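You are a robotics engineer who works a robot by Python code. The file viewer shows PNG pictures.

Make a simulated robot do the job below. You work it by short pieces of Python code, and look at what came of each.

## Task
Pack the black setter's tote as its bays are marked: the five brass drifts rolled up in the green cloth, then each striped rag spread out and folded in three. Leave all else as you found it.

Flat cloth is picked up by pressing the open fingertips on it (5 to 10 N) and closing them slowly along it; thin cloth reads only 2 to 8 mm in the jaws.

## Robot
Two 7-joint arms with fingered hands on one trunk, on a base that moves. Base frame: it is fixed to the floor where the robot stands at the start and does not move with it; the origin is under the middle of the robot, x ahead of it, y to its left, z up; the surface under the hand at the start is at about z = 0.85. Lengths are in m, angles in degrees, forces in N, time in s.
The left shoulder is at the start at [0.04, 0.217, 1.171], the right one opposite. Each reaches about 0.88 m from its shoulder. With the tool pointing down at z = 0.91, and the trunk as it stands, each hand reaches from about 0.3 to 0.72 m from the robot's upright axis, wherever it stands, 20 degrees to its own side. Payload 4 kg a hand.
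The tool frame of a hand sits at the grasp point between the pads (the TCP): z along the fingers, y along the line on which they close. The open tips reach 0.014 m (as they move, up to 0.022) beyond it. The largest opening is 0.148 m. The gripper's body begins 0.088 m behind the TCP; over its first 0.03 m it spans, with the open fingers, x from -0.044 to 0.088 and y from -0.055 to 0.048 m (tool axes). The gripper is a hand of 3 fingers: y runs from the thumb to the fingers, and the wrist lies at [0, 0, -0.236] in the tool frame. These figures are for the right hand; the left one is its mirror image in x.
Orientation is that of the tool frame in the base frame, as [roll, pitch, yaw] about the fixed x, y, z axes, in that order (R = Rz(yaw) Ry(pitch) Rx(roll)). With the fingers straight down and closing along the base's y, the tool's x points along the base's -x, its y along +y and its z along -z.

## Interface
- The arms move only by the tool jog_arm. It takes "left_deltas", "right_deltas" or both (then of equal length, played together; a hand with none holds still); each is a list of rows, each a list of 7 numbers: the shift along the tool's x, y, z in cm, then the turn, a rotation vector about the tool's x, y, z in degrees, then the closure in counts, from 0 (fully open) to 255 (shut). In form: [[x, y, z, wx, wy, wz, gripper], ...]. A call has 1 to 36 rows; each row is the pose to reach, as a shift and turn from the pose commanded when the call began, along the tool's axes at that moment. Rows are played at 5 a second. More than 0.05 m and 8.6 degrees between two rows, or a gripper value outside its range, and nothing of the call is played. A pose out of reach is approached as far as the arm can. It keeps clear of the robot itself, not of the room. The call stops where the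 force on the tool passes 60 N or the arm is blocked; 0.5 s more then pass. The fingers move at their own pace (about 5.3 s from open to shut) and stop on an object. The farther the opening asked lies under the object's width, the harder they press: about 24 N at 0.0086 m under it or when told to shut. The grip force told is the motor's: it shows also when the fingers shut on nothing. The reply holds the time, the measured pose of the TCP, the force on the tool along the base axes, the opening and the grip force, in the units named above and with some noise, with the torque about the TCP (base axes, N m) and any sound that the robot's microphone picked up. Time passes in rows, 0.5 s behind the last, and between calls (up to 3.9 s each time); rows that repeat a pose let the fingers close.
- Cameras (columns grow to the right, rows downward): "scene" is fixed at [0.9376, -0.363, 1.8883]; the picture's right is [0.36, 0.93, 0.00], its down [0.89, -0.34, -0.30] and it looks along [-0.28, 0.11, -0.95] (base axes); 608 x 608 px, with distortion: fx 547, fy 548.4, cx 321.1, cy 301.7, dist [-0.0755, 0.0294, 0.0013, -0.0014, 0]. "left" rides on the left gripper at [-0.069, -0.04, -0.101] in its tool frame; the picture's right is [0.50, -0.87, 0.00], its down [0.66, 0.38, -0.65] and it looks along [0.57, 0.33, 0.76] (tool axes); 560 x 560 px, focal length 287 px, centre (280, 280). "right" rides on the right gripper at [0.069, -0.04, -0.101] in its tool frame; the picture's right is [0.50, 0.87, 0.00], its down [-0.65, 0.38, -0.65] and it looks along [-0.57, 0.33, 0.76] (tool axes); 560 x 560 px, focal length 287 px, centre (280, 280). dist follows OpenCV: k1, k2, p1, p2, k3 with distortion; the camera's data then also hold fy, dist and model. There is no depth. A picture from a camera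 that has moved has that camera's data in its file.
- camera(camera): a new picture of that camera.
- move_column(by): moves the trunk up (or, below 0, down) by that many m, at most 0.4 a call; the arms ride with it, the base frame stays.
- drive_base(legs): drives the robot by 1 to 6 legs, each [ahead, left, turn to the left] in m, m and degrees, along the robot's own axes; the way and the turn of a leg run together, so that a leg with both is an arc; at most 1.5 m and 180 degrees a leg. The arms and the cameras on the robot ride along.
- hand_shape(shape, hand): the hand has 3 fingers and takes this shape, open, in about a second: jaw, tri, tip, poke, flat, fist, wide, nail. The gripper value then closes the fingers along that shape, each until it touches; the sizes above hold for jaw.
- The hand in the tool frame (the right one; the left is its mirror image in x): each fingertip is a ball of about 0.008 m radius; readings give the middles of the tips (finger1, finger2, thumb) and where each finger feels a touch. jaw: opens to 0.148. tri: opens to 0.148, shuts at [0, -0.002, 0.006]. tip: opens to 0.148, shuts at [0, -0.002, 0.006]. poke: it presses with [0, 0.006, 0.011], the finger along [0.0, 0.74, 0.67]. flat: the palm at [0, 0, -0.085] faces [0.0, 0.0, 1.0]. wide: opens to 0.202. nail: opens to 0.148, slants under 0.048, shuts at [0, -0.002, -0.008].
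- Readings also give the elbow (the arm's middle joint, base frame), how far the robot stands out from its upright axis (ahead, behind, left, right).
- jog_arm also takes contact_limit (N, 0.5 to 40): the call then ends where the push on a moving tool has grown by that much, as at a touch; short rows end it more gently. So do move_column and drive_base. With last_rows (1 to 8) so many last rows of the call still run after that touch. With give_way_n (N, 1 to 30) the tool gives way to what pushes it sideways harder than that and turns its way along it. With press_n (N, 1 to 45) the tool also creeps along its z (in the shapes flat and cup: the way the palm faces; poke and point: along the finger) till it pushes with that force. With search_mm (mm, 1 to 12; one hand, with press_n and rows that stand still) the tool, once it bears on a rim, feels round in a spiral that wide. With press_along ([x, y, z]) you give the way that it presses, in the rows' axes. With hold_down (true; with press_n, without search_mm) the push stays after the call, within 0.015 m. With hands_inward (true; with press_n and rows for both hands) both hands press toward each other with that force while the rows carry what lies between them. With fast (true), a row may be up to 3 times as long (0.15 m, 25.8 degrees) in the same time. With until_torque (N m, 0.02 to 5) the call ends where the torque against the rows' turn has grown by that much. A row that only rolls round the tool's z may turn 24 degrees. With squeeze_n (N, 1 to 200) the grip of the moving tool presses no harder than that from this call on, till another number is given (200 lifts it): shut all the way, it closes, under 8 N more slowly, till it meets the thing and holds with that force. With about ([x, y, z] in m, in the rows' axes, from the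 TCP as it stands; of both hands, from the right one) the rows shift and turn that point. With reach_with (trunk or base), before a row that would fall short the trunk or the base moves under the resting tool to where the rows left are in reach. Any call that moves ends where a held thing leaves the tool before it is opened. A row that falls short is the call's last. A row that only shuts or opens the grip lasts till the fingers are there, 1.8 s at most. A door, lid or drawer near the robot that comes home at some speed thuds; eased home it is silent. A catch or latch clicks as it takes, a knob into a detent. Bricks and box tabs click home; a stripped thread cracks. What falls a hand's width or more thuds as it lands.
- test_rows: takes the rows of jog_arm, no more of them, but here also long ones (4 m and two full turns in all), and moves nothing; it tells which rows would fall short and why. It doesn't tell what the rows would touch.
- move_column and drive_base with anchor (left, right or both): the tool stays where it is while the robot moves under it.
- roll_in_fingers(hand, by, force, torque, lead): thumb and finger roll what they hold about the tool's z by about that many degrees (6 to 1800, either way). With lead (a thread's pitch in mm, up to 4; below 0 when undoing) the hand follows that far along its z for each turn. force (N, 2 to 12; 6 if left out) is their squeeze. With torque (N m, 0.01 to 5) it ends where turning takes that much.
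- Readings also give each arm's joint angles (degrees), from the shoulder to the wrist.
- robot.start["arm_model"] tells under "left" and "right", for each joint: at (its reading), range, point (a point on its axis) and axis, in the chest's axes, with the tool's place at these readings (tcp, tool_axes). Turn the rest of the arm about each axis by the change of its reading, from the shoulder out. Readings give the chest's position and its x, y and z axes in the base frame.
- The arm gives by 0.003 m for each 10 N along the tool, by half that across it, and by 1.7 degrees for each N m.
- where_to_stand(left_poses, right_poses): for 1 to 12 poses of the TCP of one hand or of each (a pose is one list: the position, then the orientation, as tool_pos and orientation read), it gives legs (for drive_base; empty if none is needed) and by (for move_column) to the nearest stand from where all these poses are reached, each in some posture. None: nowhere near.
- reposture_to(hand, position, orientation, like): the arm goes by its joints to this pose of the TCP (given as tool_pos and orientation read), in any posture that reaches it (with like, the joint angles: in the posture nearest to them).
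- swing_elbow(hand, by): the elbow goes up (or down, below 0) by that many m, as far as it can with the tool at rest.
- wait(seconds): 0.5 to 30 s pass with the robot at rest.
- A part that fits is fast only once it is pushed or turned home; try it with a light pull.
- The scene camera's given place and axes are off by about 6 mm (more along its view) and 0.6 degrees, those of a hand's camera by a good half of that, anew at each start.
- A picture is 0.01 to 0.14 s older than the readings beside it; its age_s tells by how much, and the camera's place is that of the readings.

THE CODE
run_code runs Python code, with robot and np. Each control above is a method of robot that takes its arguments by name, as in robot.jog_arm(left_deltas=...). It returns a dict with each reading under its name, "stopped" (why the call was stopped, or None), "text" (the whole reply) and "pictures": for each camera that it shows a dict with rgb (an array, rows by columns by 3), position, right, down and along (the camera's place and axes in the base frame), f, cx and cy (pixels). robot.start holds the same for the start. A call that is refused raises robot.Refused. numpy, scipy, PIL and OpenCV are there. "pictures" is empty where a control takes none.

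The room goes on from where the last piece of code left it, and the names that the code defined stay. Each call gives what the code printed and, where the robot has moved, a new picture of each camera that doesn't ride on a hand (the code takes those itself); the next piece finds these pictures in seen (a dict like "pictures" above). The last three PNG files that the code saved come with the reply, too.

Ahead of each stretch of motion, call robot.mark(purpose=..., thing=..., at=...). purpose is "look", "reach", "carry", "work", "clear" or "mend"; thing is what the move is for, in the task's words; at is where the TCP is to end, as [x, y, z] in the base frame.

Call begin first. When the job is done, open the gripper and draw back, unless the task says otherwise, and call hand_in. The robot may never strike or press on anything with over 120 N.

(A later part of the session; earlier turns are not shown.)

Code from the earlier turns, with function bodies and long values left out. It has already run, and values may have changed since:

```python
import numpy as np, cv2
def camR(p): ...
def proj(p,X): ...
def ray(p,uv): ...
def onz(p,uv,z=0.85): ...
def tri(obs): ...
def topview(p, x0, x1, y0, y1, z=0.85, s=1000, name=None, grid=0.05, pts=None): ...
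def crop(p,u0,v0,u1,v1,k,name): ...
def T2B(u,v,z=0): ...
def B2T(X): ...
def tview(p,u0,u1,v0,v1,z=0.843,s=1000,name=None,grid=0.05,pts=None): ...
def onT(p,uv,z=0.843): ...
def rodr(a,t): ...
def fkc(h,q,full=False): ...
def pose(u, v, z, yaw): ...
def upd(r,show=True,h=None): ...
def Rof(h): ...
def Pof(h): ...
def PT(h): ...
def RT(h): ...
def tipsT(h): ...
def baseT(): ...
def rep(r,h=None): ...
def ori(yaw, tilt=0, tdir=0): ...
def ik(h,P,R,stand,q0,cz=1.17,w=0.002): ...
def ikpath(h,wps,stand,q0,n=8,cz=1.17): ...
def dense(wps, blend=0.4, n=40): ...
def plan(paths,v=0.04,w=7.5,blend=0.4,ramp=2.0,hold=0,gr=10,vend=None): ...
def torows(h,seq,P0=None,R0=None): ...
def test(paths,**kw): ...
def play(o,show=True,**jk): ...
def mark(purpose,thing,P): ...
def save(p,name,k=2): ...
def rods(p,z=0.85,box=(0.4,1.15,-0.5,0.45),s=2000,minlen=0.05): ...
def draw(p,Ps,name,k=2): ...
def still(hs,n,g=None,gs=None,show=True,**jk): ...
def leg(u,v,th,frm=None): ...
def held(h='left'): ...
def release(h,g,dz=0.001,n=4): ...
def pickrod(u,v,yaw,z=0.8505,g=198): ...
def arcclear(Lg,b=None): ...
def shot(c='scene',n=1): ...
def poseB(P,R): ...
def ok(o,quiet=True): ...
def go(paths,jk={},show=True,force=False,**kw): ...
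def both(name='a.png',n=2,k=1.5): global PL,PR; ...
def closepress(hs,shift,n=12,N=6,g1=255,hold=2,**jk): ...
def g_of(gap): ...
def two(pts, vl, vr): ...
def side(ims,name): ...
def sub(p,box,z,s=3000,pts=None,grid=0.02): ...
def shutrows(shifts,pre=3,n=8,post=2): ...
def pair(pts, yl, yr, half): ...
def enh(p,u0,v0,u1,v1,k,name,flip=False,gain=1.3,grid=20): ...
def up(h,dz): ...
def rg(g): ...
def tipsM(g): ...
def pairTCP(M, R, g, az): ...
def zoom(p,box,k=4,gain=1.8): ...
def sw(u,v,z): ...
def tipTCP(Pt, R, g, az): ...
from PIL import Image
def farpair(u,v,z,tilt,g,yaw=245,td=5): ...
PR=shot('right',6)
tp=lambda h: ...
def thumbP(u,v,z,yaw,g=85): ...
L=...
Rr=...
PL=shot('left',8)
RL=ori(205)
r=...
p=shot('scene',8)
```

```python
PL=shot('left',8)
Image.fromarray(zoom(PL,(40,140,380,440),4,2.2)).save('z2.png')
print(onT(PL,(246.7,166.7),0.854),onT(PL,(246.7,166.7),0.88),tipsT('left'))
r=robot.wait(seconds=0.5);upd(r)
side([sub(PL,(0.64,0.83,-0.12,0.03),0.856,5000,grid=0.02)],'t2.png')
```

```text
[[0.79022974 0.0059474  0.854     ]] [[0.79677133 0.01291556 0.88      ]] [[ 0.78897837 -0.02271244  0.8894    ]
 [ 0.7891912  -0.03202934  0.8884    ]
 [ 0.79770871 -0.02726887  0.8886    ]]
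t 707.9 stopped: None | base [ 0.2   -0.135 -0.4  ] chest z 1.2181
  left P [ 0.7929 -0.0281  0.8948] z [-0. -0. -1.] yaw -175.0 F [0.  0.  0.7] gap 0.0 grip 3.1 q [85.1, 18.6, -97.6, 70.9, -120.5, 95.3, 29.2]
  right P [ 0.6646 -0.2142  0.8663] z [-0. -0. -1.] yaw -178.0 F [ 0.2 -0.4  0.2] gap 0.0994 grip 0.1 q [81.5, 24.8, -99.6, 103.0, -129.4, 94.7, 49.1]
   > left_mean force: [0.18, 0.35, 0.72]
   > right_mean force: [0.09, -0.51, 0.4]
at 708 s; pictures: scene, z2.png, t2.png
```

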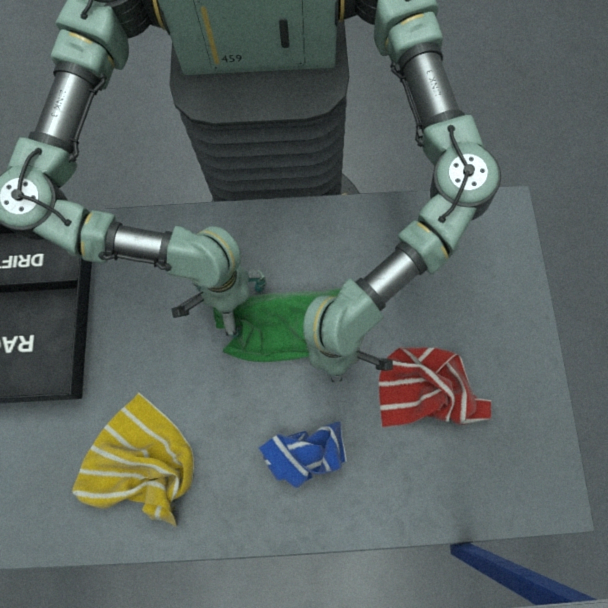

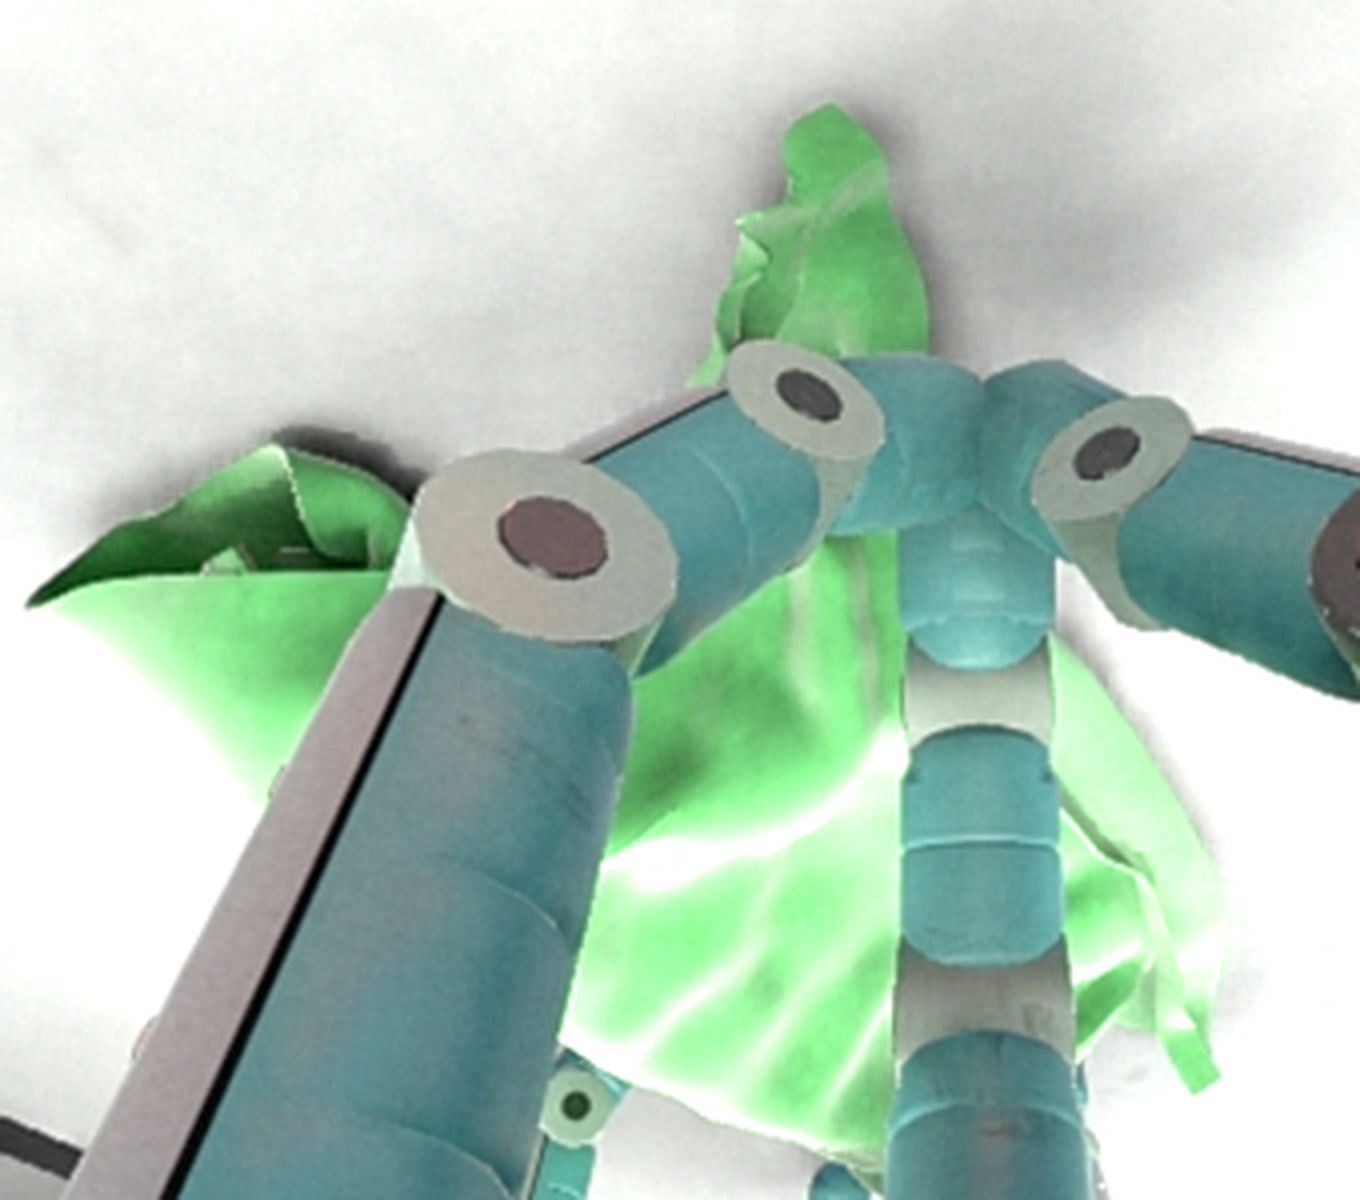

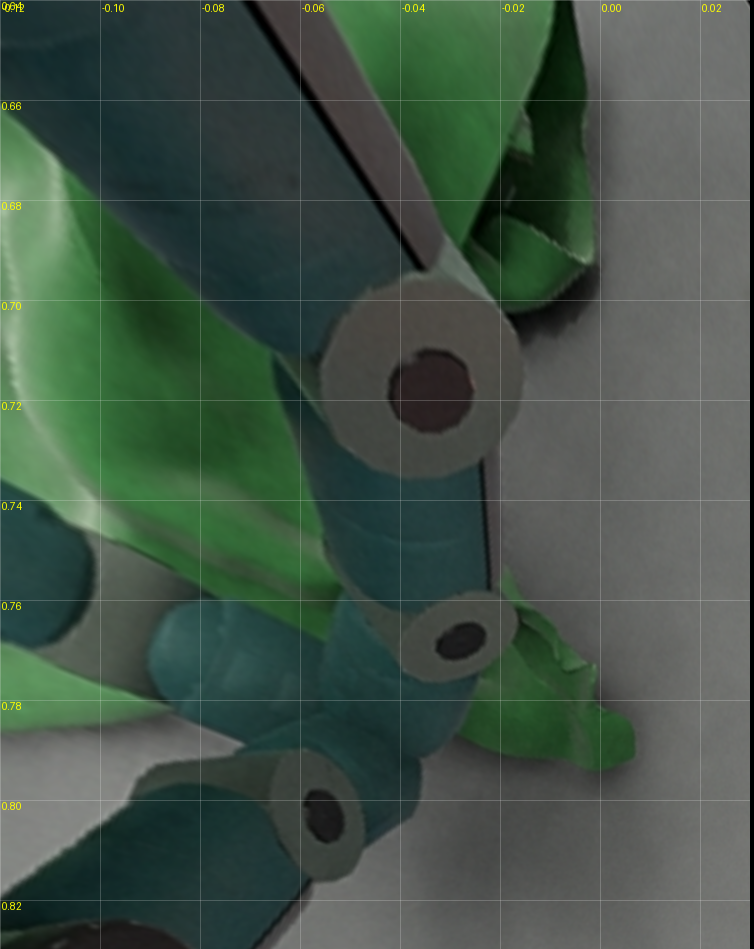

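```python
mark('reach','drifts rolled up in the green cloth',(0.655,-0.056,0.866))
r=go({'left':[((0.74,0.0,0.915),ori(183),170),((0.665,0.025,0.91),ori(182),90),thumbP(0.711,0.02,0.864,182)]},v=0.025,gr=12,hold=1)
PL=shot('left',8)
Image.fromarray(zoom(PL,(200,110,520,400),4,2.2)).save('z2.png')
side([sub(PL,(0.64,0.81,-0.12,0.03),0.856,5500,grid=0.02)],'t2.png')
p=shot('scene',8)
tview(p,0.58,0.86,-0.32,0.06,z=0.865,s=4000,name='t.png')
```

```text
t 712.0 stopped: None | base [ 0.2   -0.135 -0.4  ] chest z 1.2181
  left P [0.6526 0.0186 0.8695] z [ 0. -0. -1.] yaw -178.0 F [-0.   0.1  0.4] gap 0.0966 grip 0.1 q [81.4, 36.1, -99.4, 110.3, -130.4, 94.2, 49.9]
   > left joints allow a turn about the tool's z of: [240.0, -150.0]
at 712 s; pictures: scene, z2.png, t2.png, t.png
```

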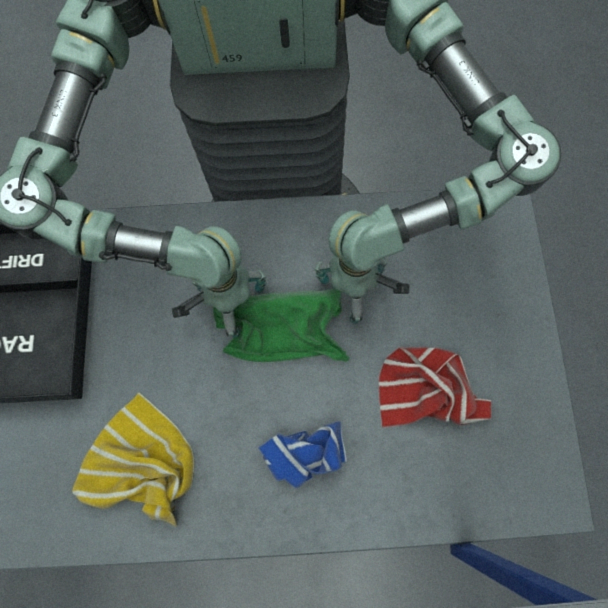

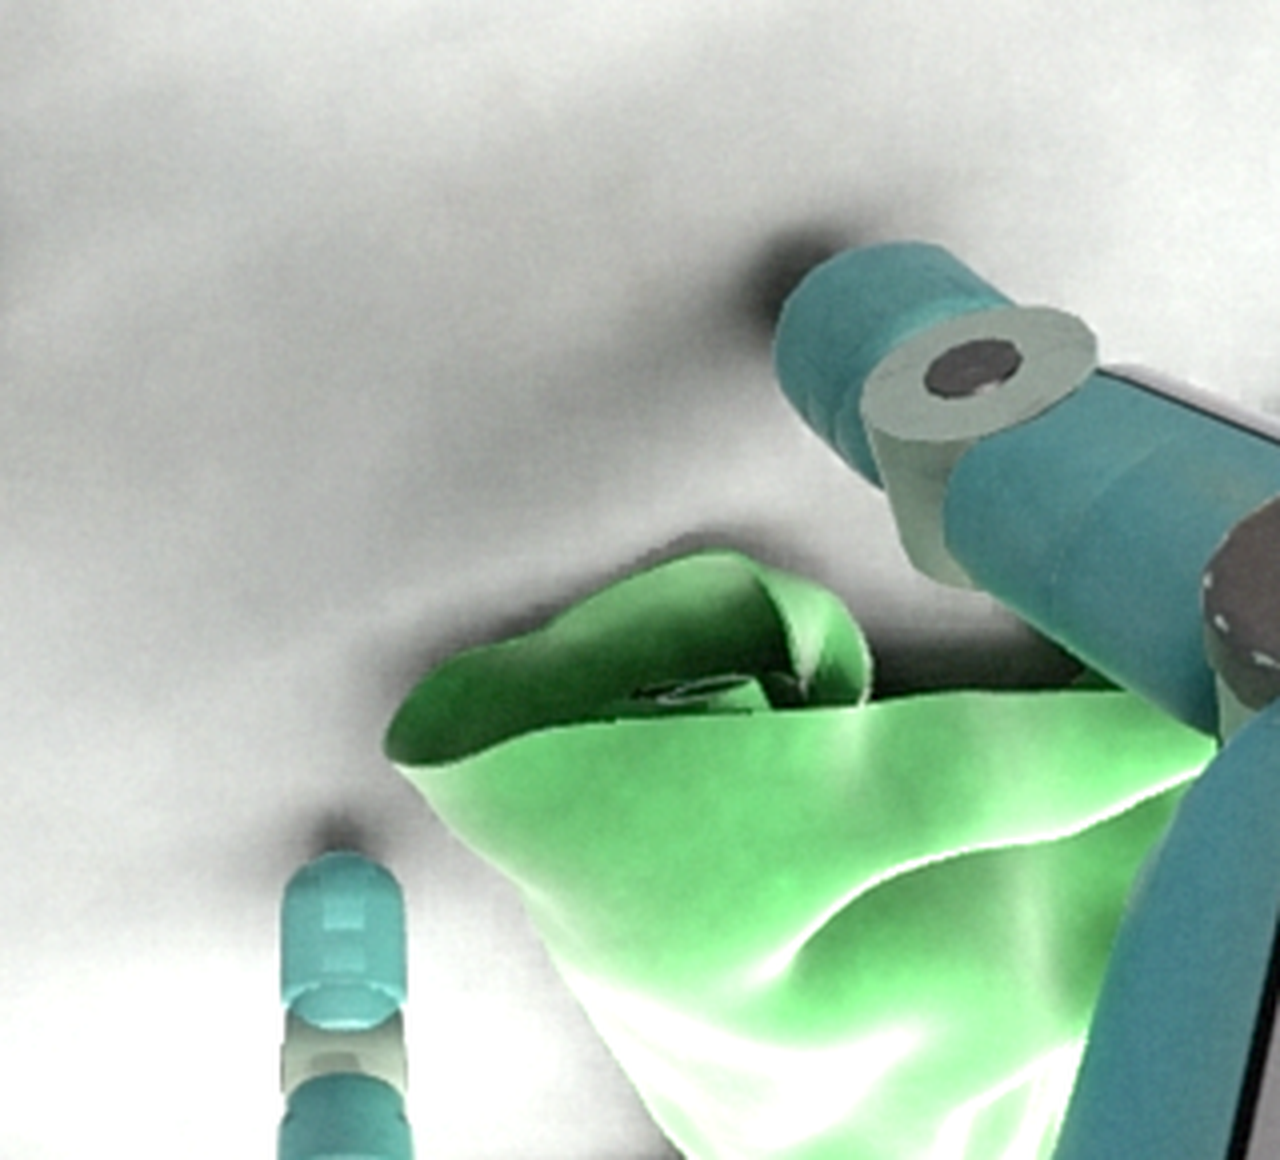

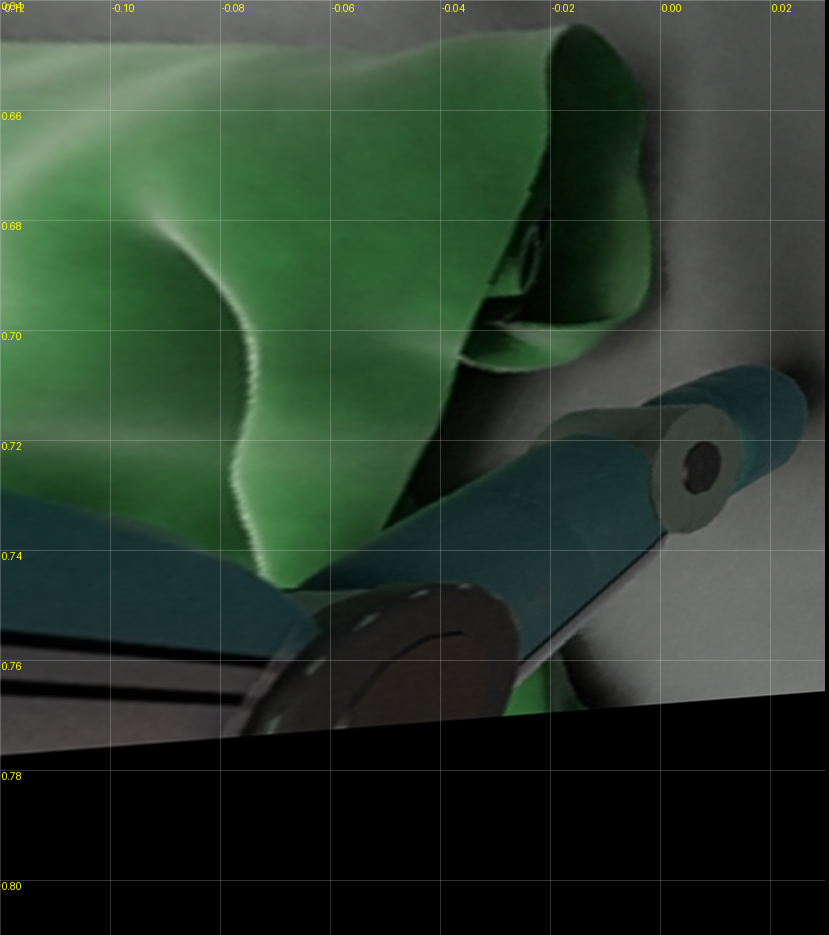

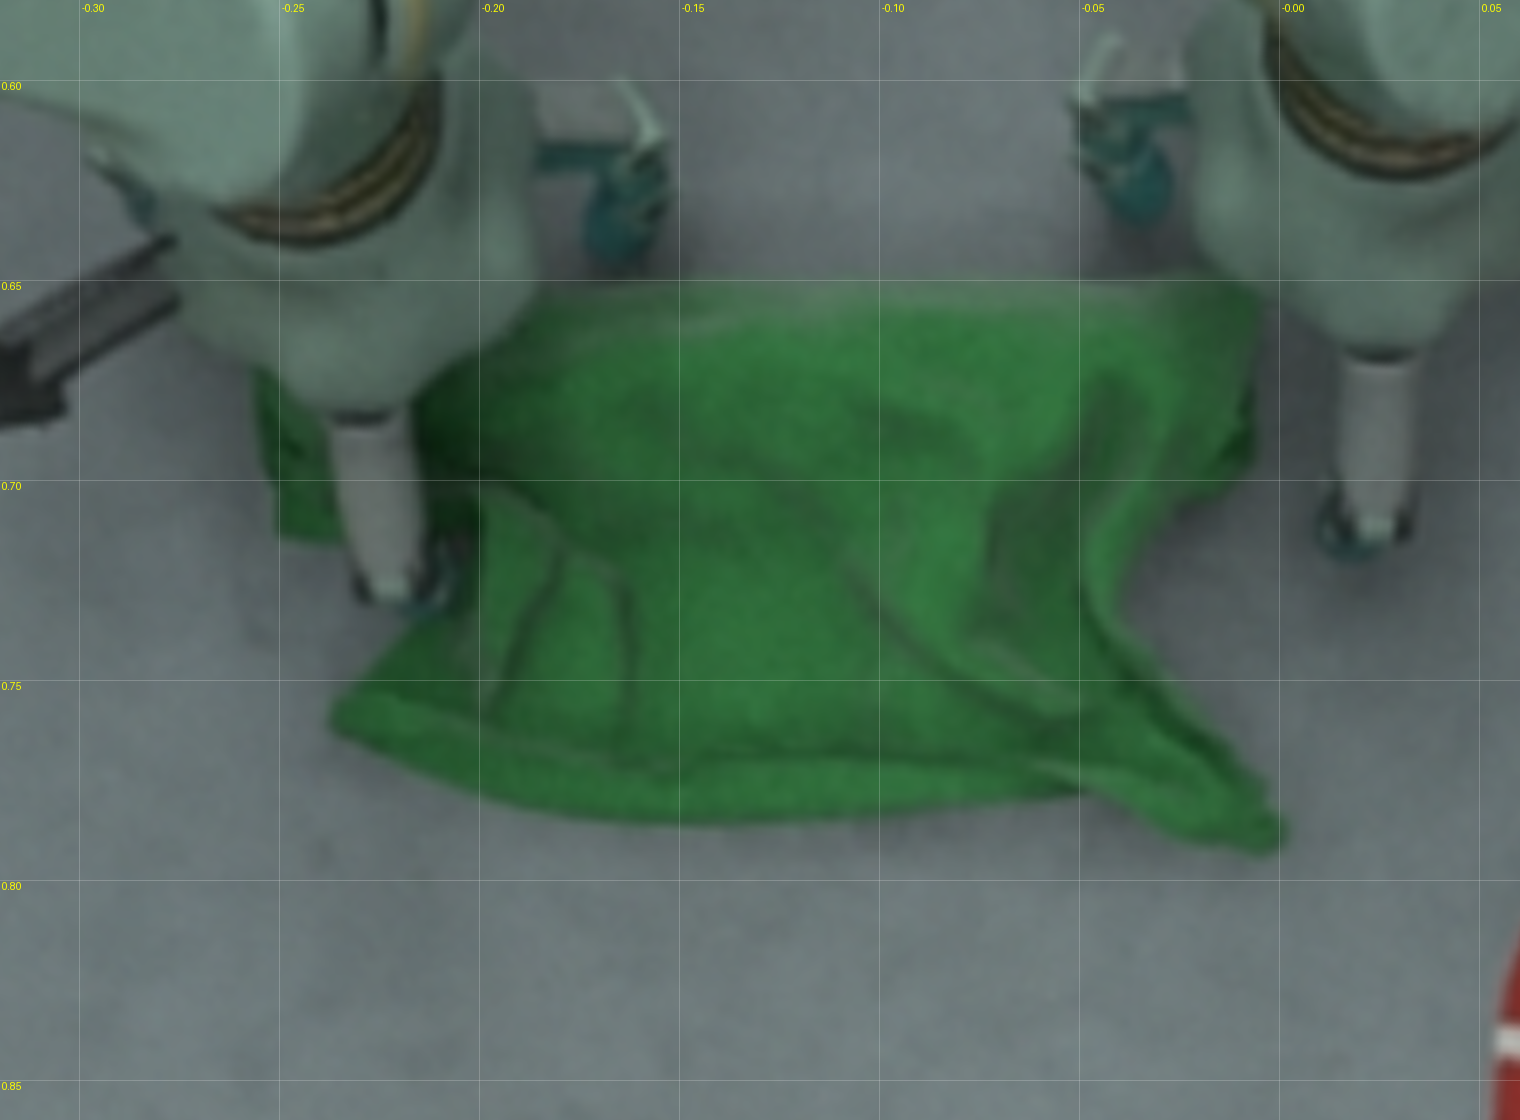

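```python
r=go({'left':[thumbP(0.713,0.0,0.8605,182),thumbP(0.713,-0.055,0.8605,182)]},v=0.008,hold=1)
both('b0.png',3)
p=shot('scene',8)
tview(p,0.58,0.86,-0.32,0.06,z=0.865,s=4000,name='t.png');print(tipsT('left'),tipsT('right'))
```

```text
t 714.8 stopped: None | base [ 0.2   -0.135 -0.4  ] chest z 1.2181
  left P [ 0.656  -0.0576  0.8667] z [ 0. -0. -1.] yaw -178.0 F [-0.2  0.3  0.2] gap 0.0966 grip 0.0 q [80.5, 24.7, -98.4, 104.9, -131.2, 96.2, 55.1]
   > left joints allow a turn about the tool's z of: [240.0, -140.0]
[[ 0.62584627 -0.00946758  0.86046441]
 [ 0.62976466 -0.10738893  0.86143632]
 [ 0.71292109 -0.05595617  0.86099985]] [[ 0.63697516 -0.26458699  0.86073755]
 [ 0.63349169 -0.16484848  0.86026337]
 [ 0.72228331 -0.21177865  0.86009862]]
at 715 s; pictures: scene, b0.png, t.png
```

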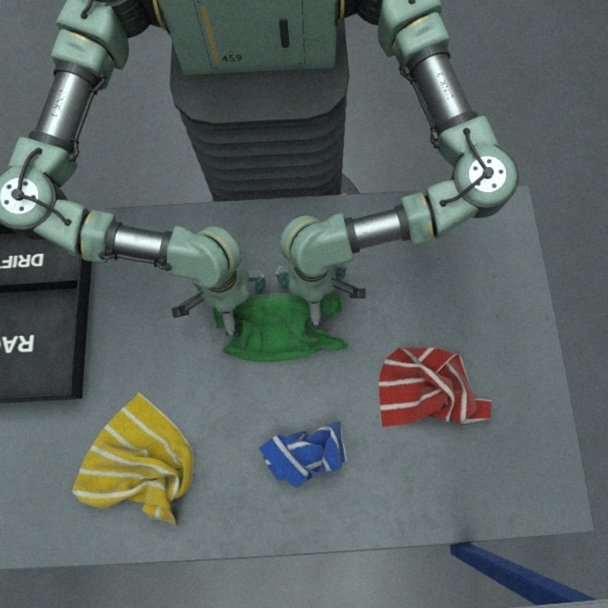

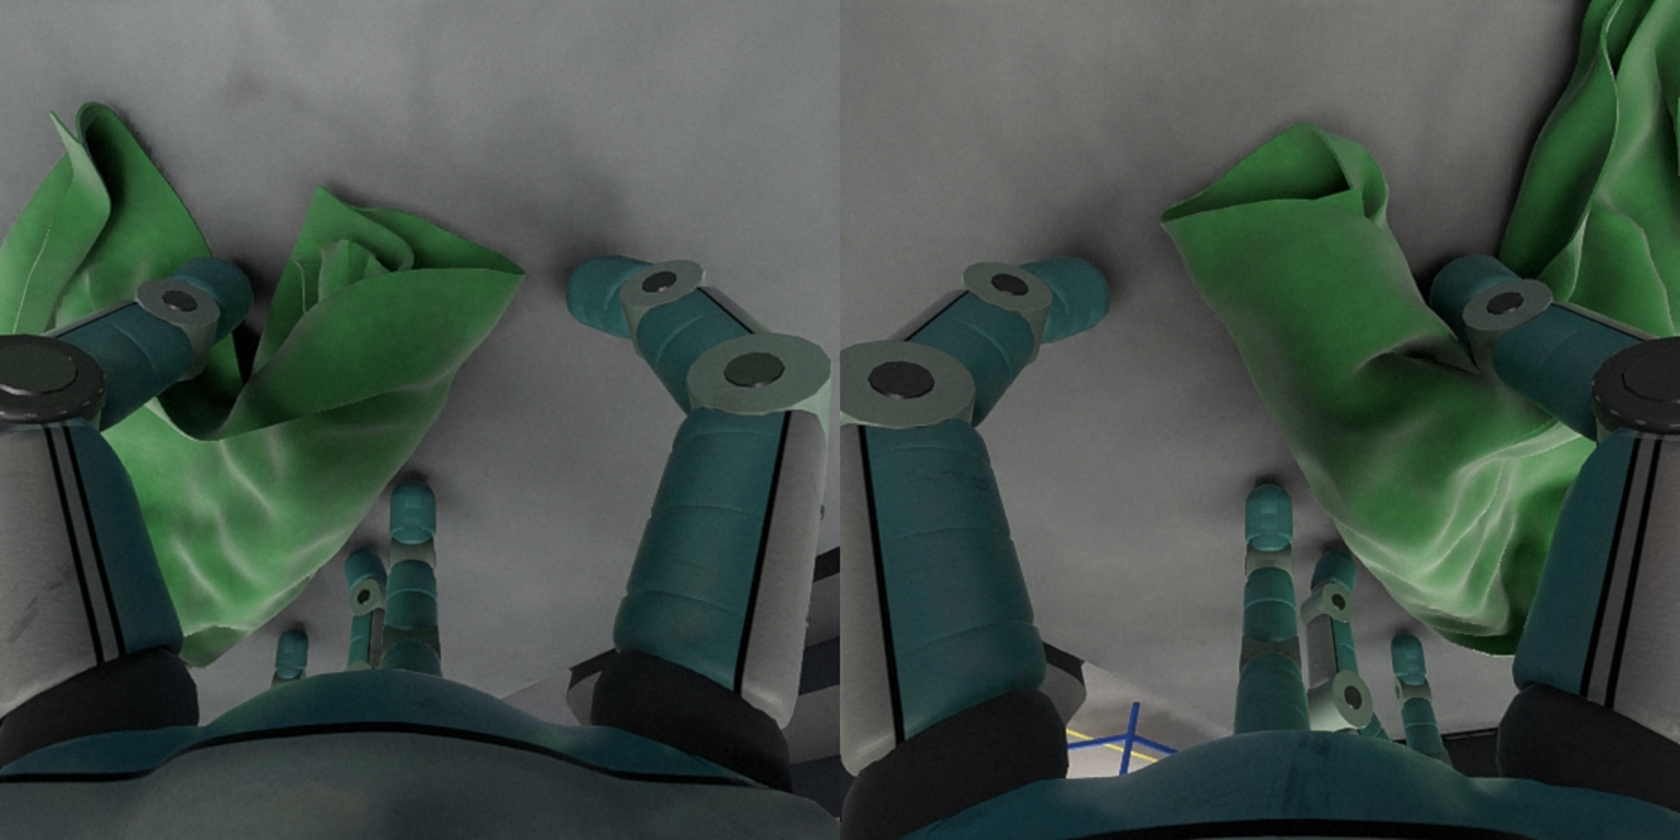

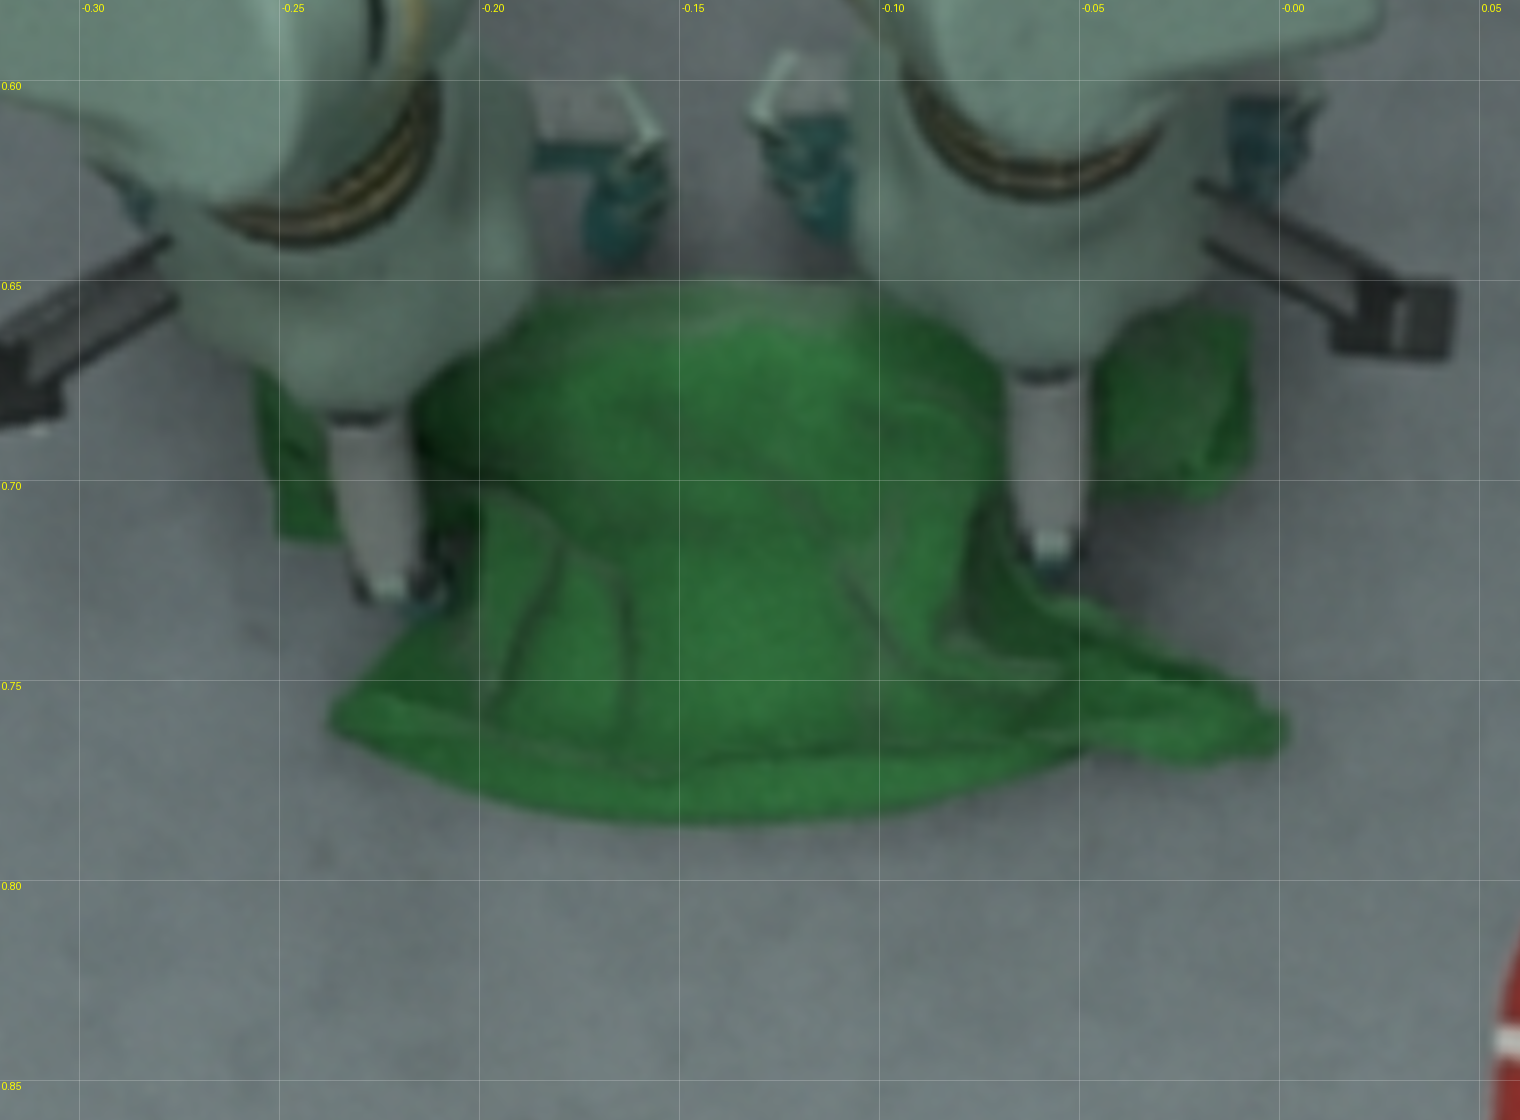

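```python
mark('reach','drifts rolled up in the green cloth',(0.678,-0.057,0.885))
o={}
prof=[0.003,0.006,0.009,0.012]+list(0.012+0.009*np.arange(1,13)/12)+[0.021]*7
for h in ('left','right'):
    P=PT(h);R_=RT(h)
    o[h]=[(P,R_,85)]*2+[(P+[s,0,0],R_,255) for s in prof]
r=play(o,press_n=8)
both('b0.png',3)
```

```text
t 720.5 stopped: None | base [ 0.2   -0.135 -0.4  ] chest z 1.2182
  left P [ 0.6773 -0.0556  0.8647] z [ 0.  0. -1.] yaw -178.0 F [-1.1  4.8  4.5] gap 0.0417 grip 24.4 q [80.7, 23.7, -98.4, 99.6, -129.7, 95.3, 51.0]
  right P [ 0.6869 -0.2142  0.8633] z [ 0.01  0.   -1.  ] yaw -178.2 F [ 1.7 -3.7  7.9] gap 0.0381 grip 23.9 q [81.4, 23.7, -99.4, 97.5, -128.2, 93.6, 45.5]
   > left_mean force: [-1.32, 4.26, 7.94]
   > left_touch: [[-0.0118, 0.0061, 0.0049], [0.0231, 0.0131, 0.0048], [0.0008, -0.0287, 0.0131]]
   > right_mean force: [-2.14, -3.09, 6.99]
   > right_touch: [[-0.0005, -0.001, 0.0047], [-0.0159, 0.0015, 0.0028], [0.0007, -0.026, 0.0041]]
   > left joints allow a turn about the tool's z of: [230.0, -140.0]
   > right joints allow a turn about the tool's z of: [150.0, -230.0]
at 721 s; pictures: scene, b0.png
```

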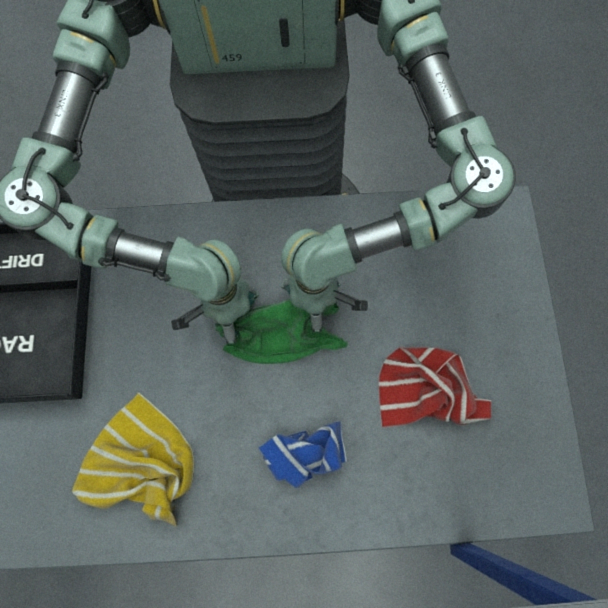

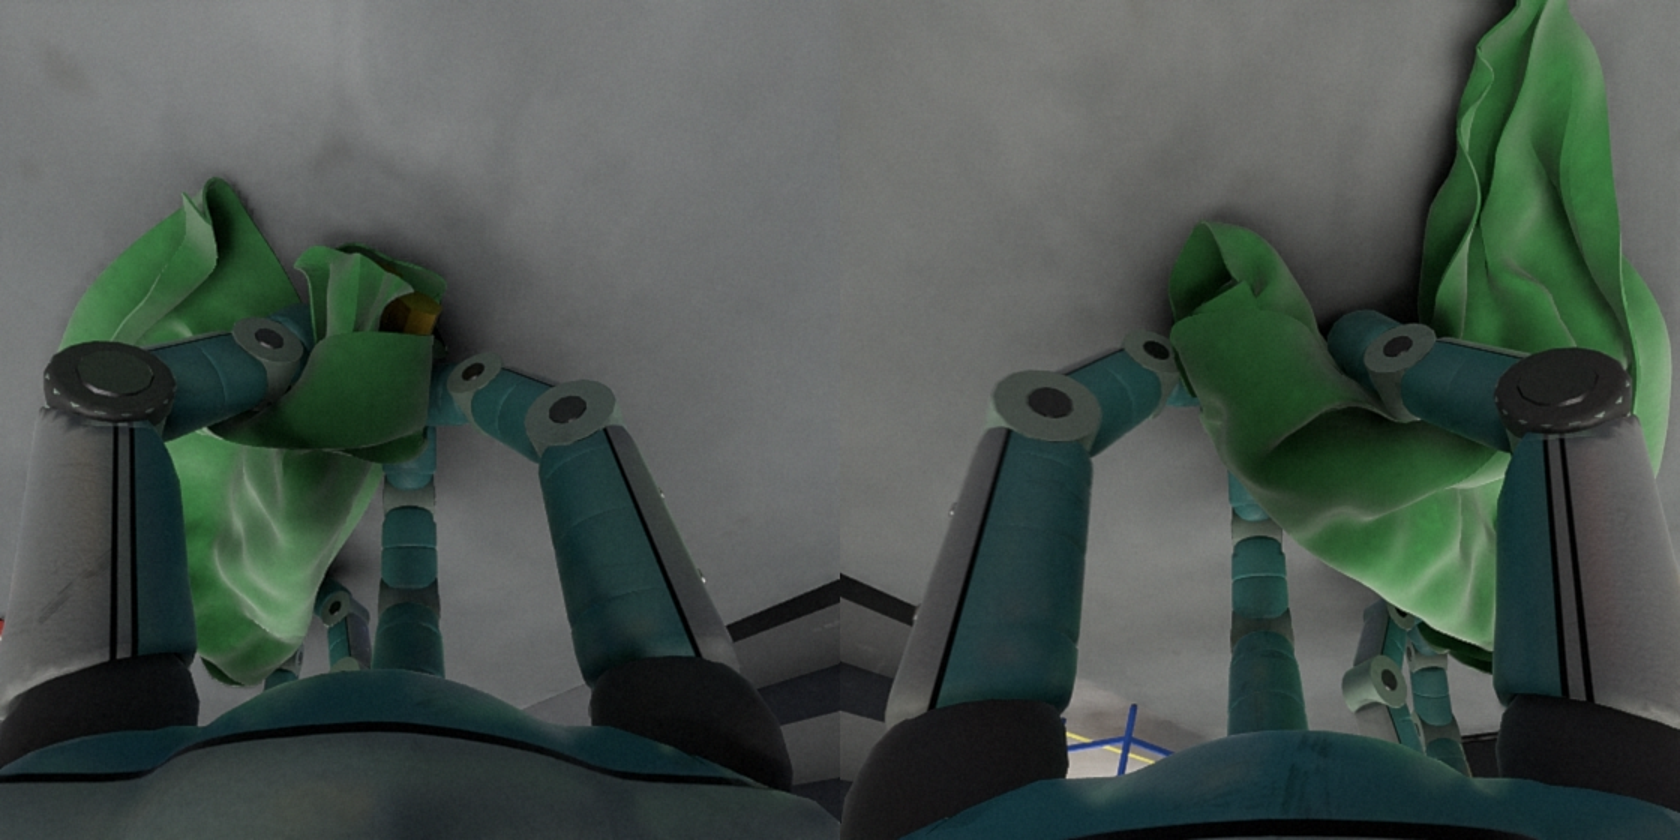

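```python
mark('carry','drifts rolled up in the green cloth',(0.68,-0.135,0.90))
pl,pr=PT('left'),PT('right')
r=go({'left':[(np.r_[pl[:2],0.885],RT('left'),255)],'right':[(np.r_[pr[:2],0.885],RT('right'),255)]},v=0.003,ramp=1,hold=4)
both('b0.png',3)
```

```text
t 724.6 stopped: None | base [ 0.2   -0.135 -0.4  ] chest z 1.2181
  left P [ 0.6771 -0.0564  0.8824] z [-0.  0. -1.] yaw -178.0 F [-0.3  3.  -1.6] gap 0.0198 grip 4.9 q [82.7, 23.9, -97.8, 100.8, -128.4, 97.0, 50.9]
  right P [ 0.6852 -0.2151  0.8789] z [-0.01 -0.01 -1.  ] yaw -177.9 F [-0.  -3.6 -4.2] gap 0.0241 grip 23.7 q [83.3, 23.9, -99.1, 98.6, -126.8, 95.3, 44.9]
   > left_mean force: [0.69, 2.99, -1.97]
   > left_touch: [-, -, [0.0, -0.0139, 0.0118]]
   > right_mean force: [-1.03, -3.21, -4.23]
   > right_touch: [[-0.001, -0.0047, 0.0039], -, [0.001, -0.0166, 0.0038]]
   > left joints allow a turn about the tool's z of: [230.0, -150.0]
   > right joints allow a turn about the tool's z of: [150.0, -220.0]
at 725 s; pictures: scene, b0.png
```

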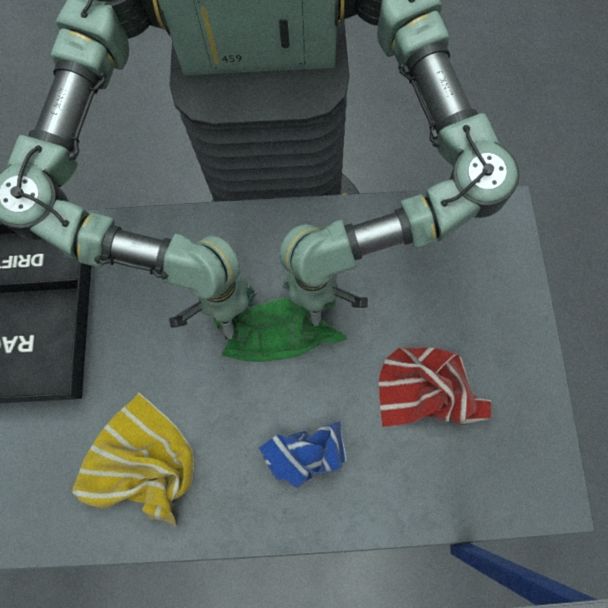

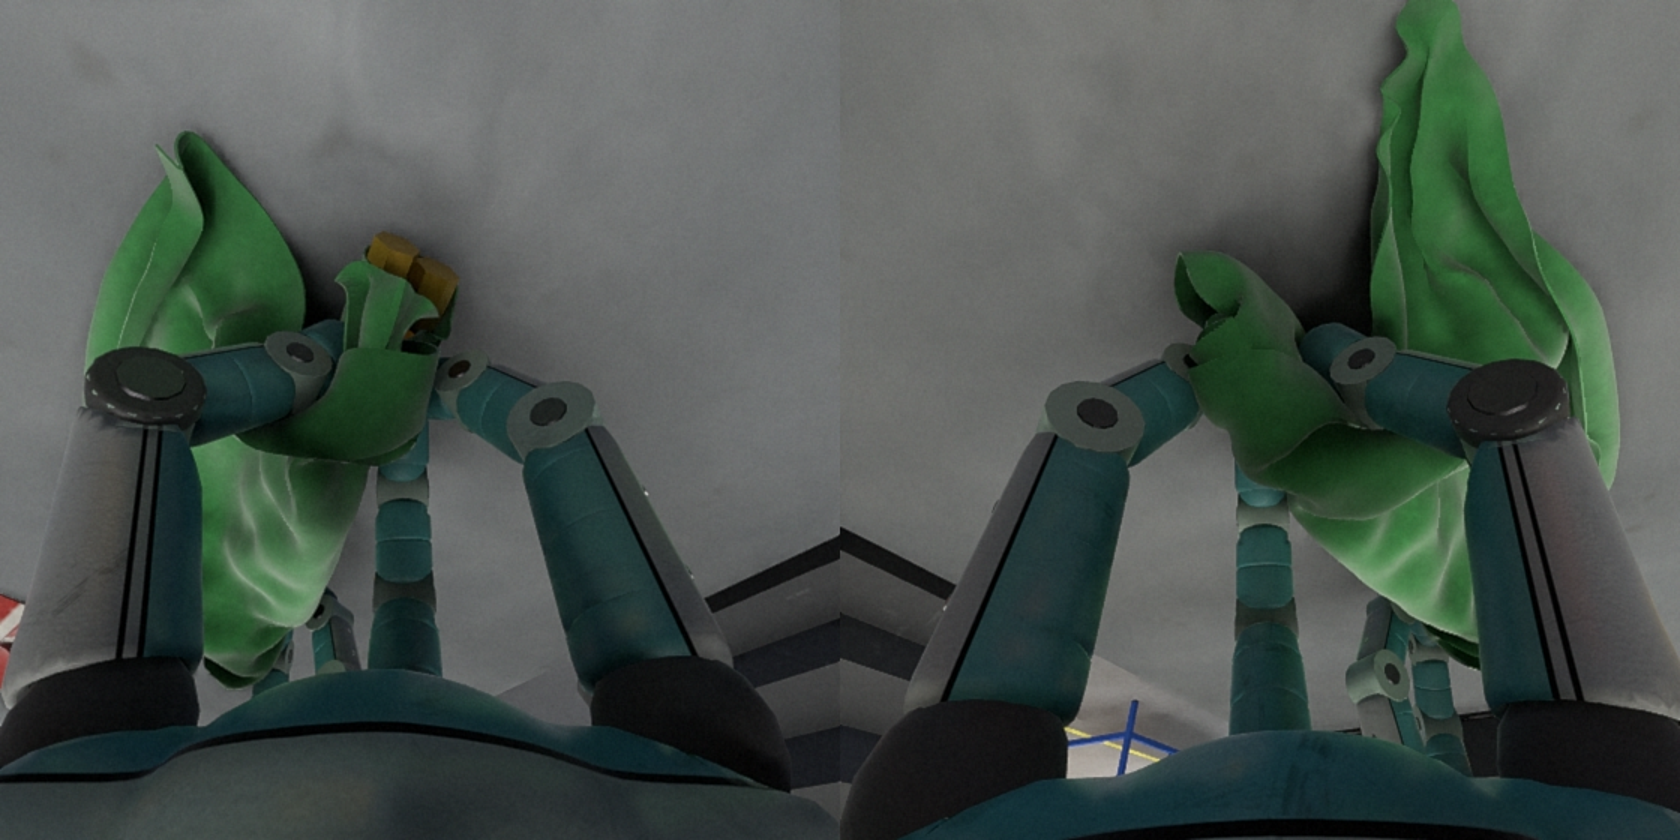

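```python
r=still(['left','right'],6)
both('b0.png',3)
Image.fromarray(np.concatenate([zoom(PR,(170,120,370,350),5,2.2),zoom(PL,(180,120,380,350),5,2.2)],1)).save('z2.png')
print(tipsT('left'),tipsT('right'))
```

```text
t 725.9 stopped: None | base [ 0.2   -0.135 -0.4  ] chest z 1.2181
  left P [ 0.6771 -0.0564  0.8824] z [-0.  0. -1.] yaw -178.0 F [-0.6  3.3 -1.4] gap 0.0198 grip 4.5 q [82.7, 23.9, -97.8, 100.8, -128.4, 97.0, 50.9]
  right P [ 0.6852 -0.2151  0.8788] z [-0.01 -0.01 -1.  ] yaw -177.9 F [ 0.1 -3.5 -4.1] gap 0.0241 grip 24.0 q [83.3, 23.9, -99.1, 98.6, -126.8, 95.3, 44.9]
   > left_mean force: [0.71, 3.11, -1.41]
   > left_touch: [-, -, [0.0007, -0.0131, 0.0119]]
   > right_mean force: [-0.98, -3.32, -4.16]
   > right_touch: [[-0.0012, -0.0051, 0.0046], -, [0.0013, -0.0178, 0.0043]]
   > left joints allow a turn about the tool's z of: [230.0, -150.0]
   > right joints allow a turn about the tool's z of: [150.0, -220.0]
[[ 0.67112784 -0.05047756  0.87683146]
 [ 0.66344639 -0.07686614  0.87805535]
 [ 0.69542065 -0.05562922  0.87576846]] [[ 0.68290651 -0.21568287  0.8756188 ]
 [ 0.68018784 -0.20136724  0.87665872]
 [ 0.706457   -0.21412548  0.87435042]]
at 726 s; pictures: scene, b0.png, z2.png
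```

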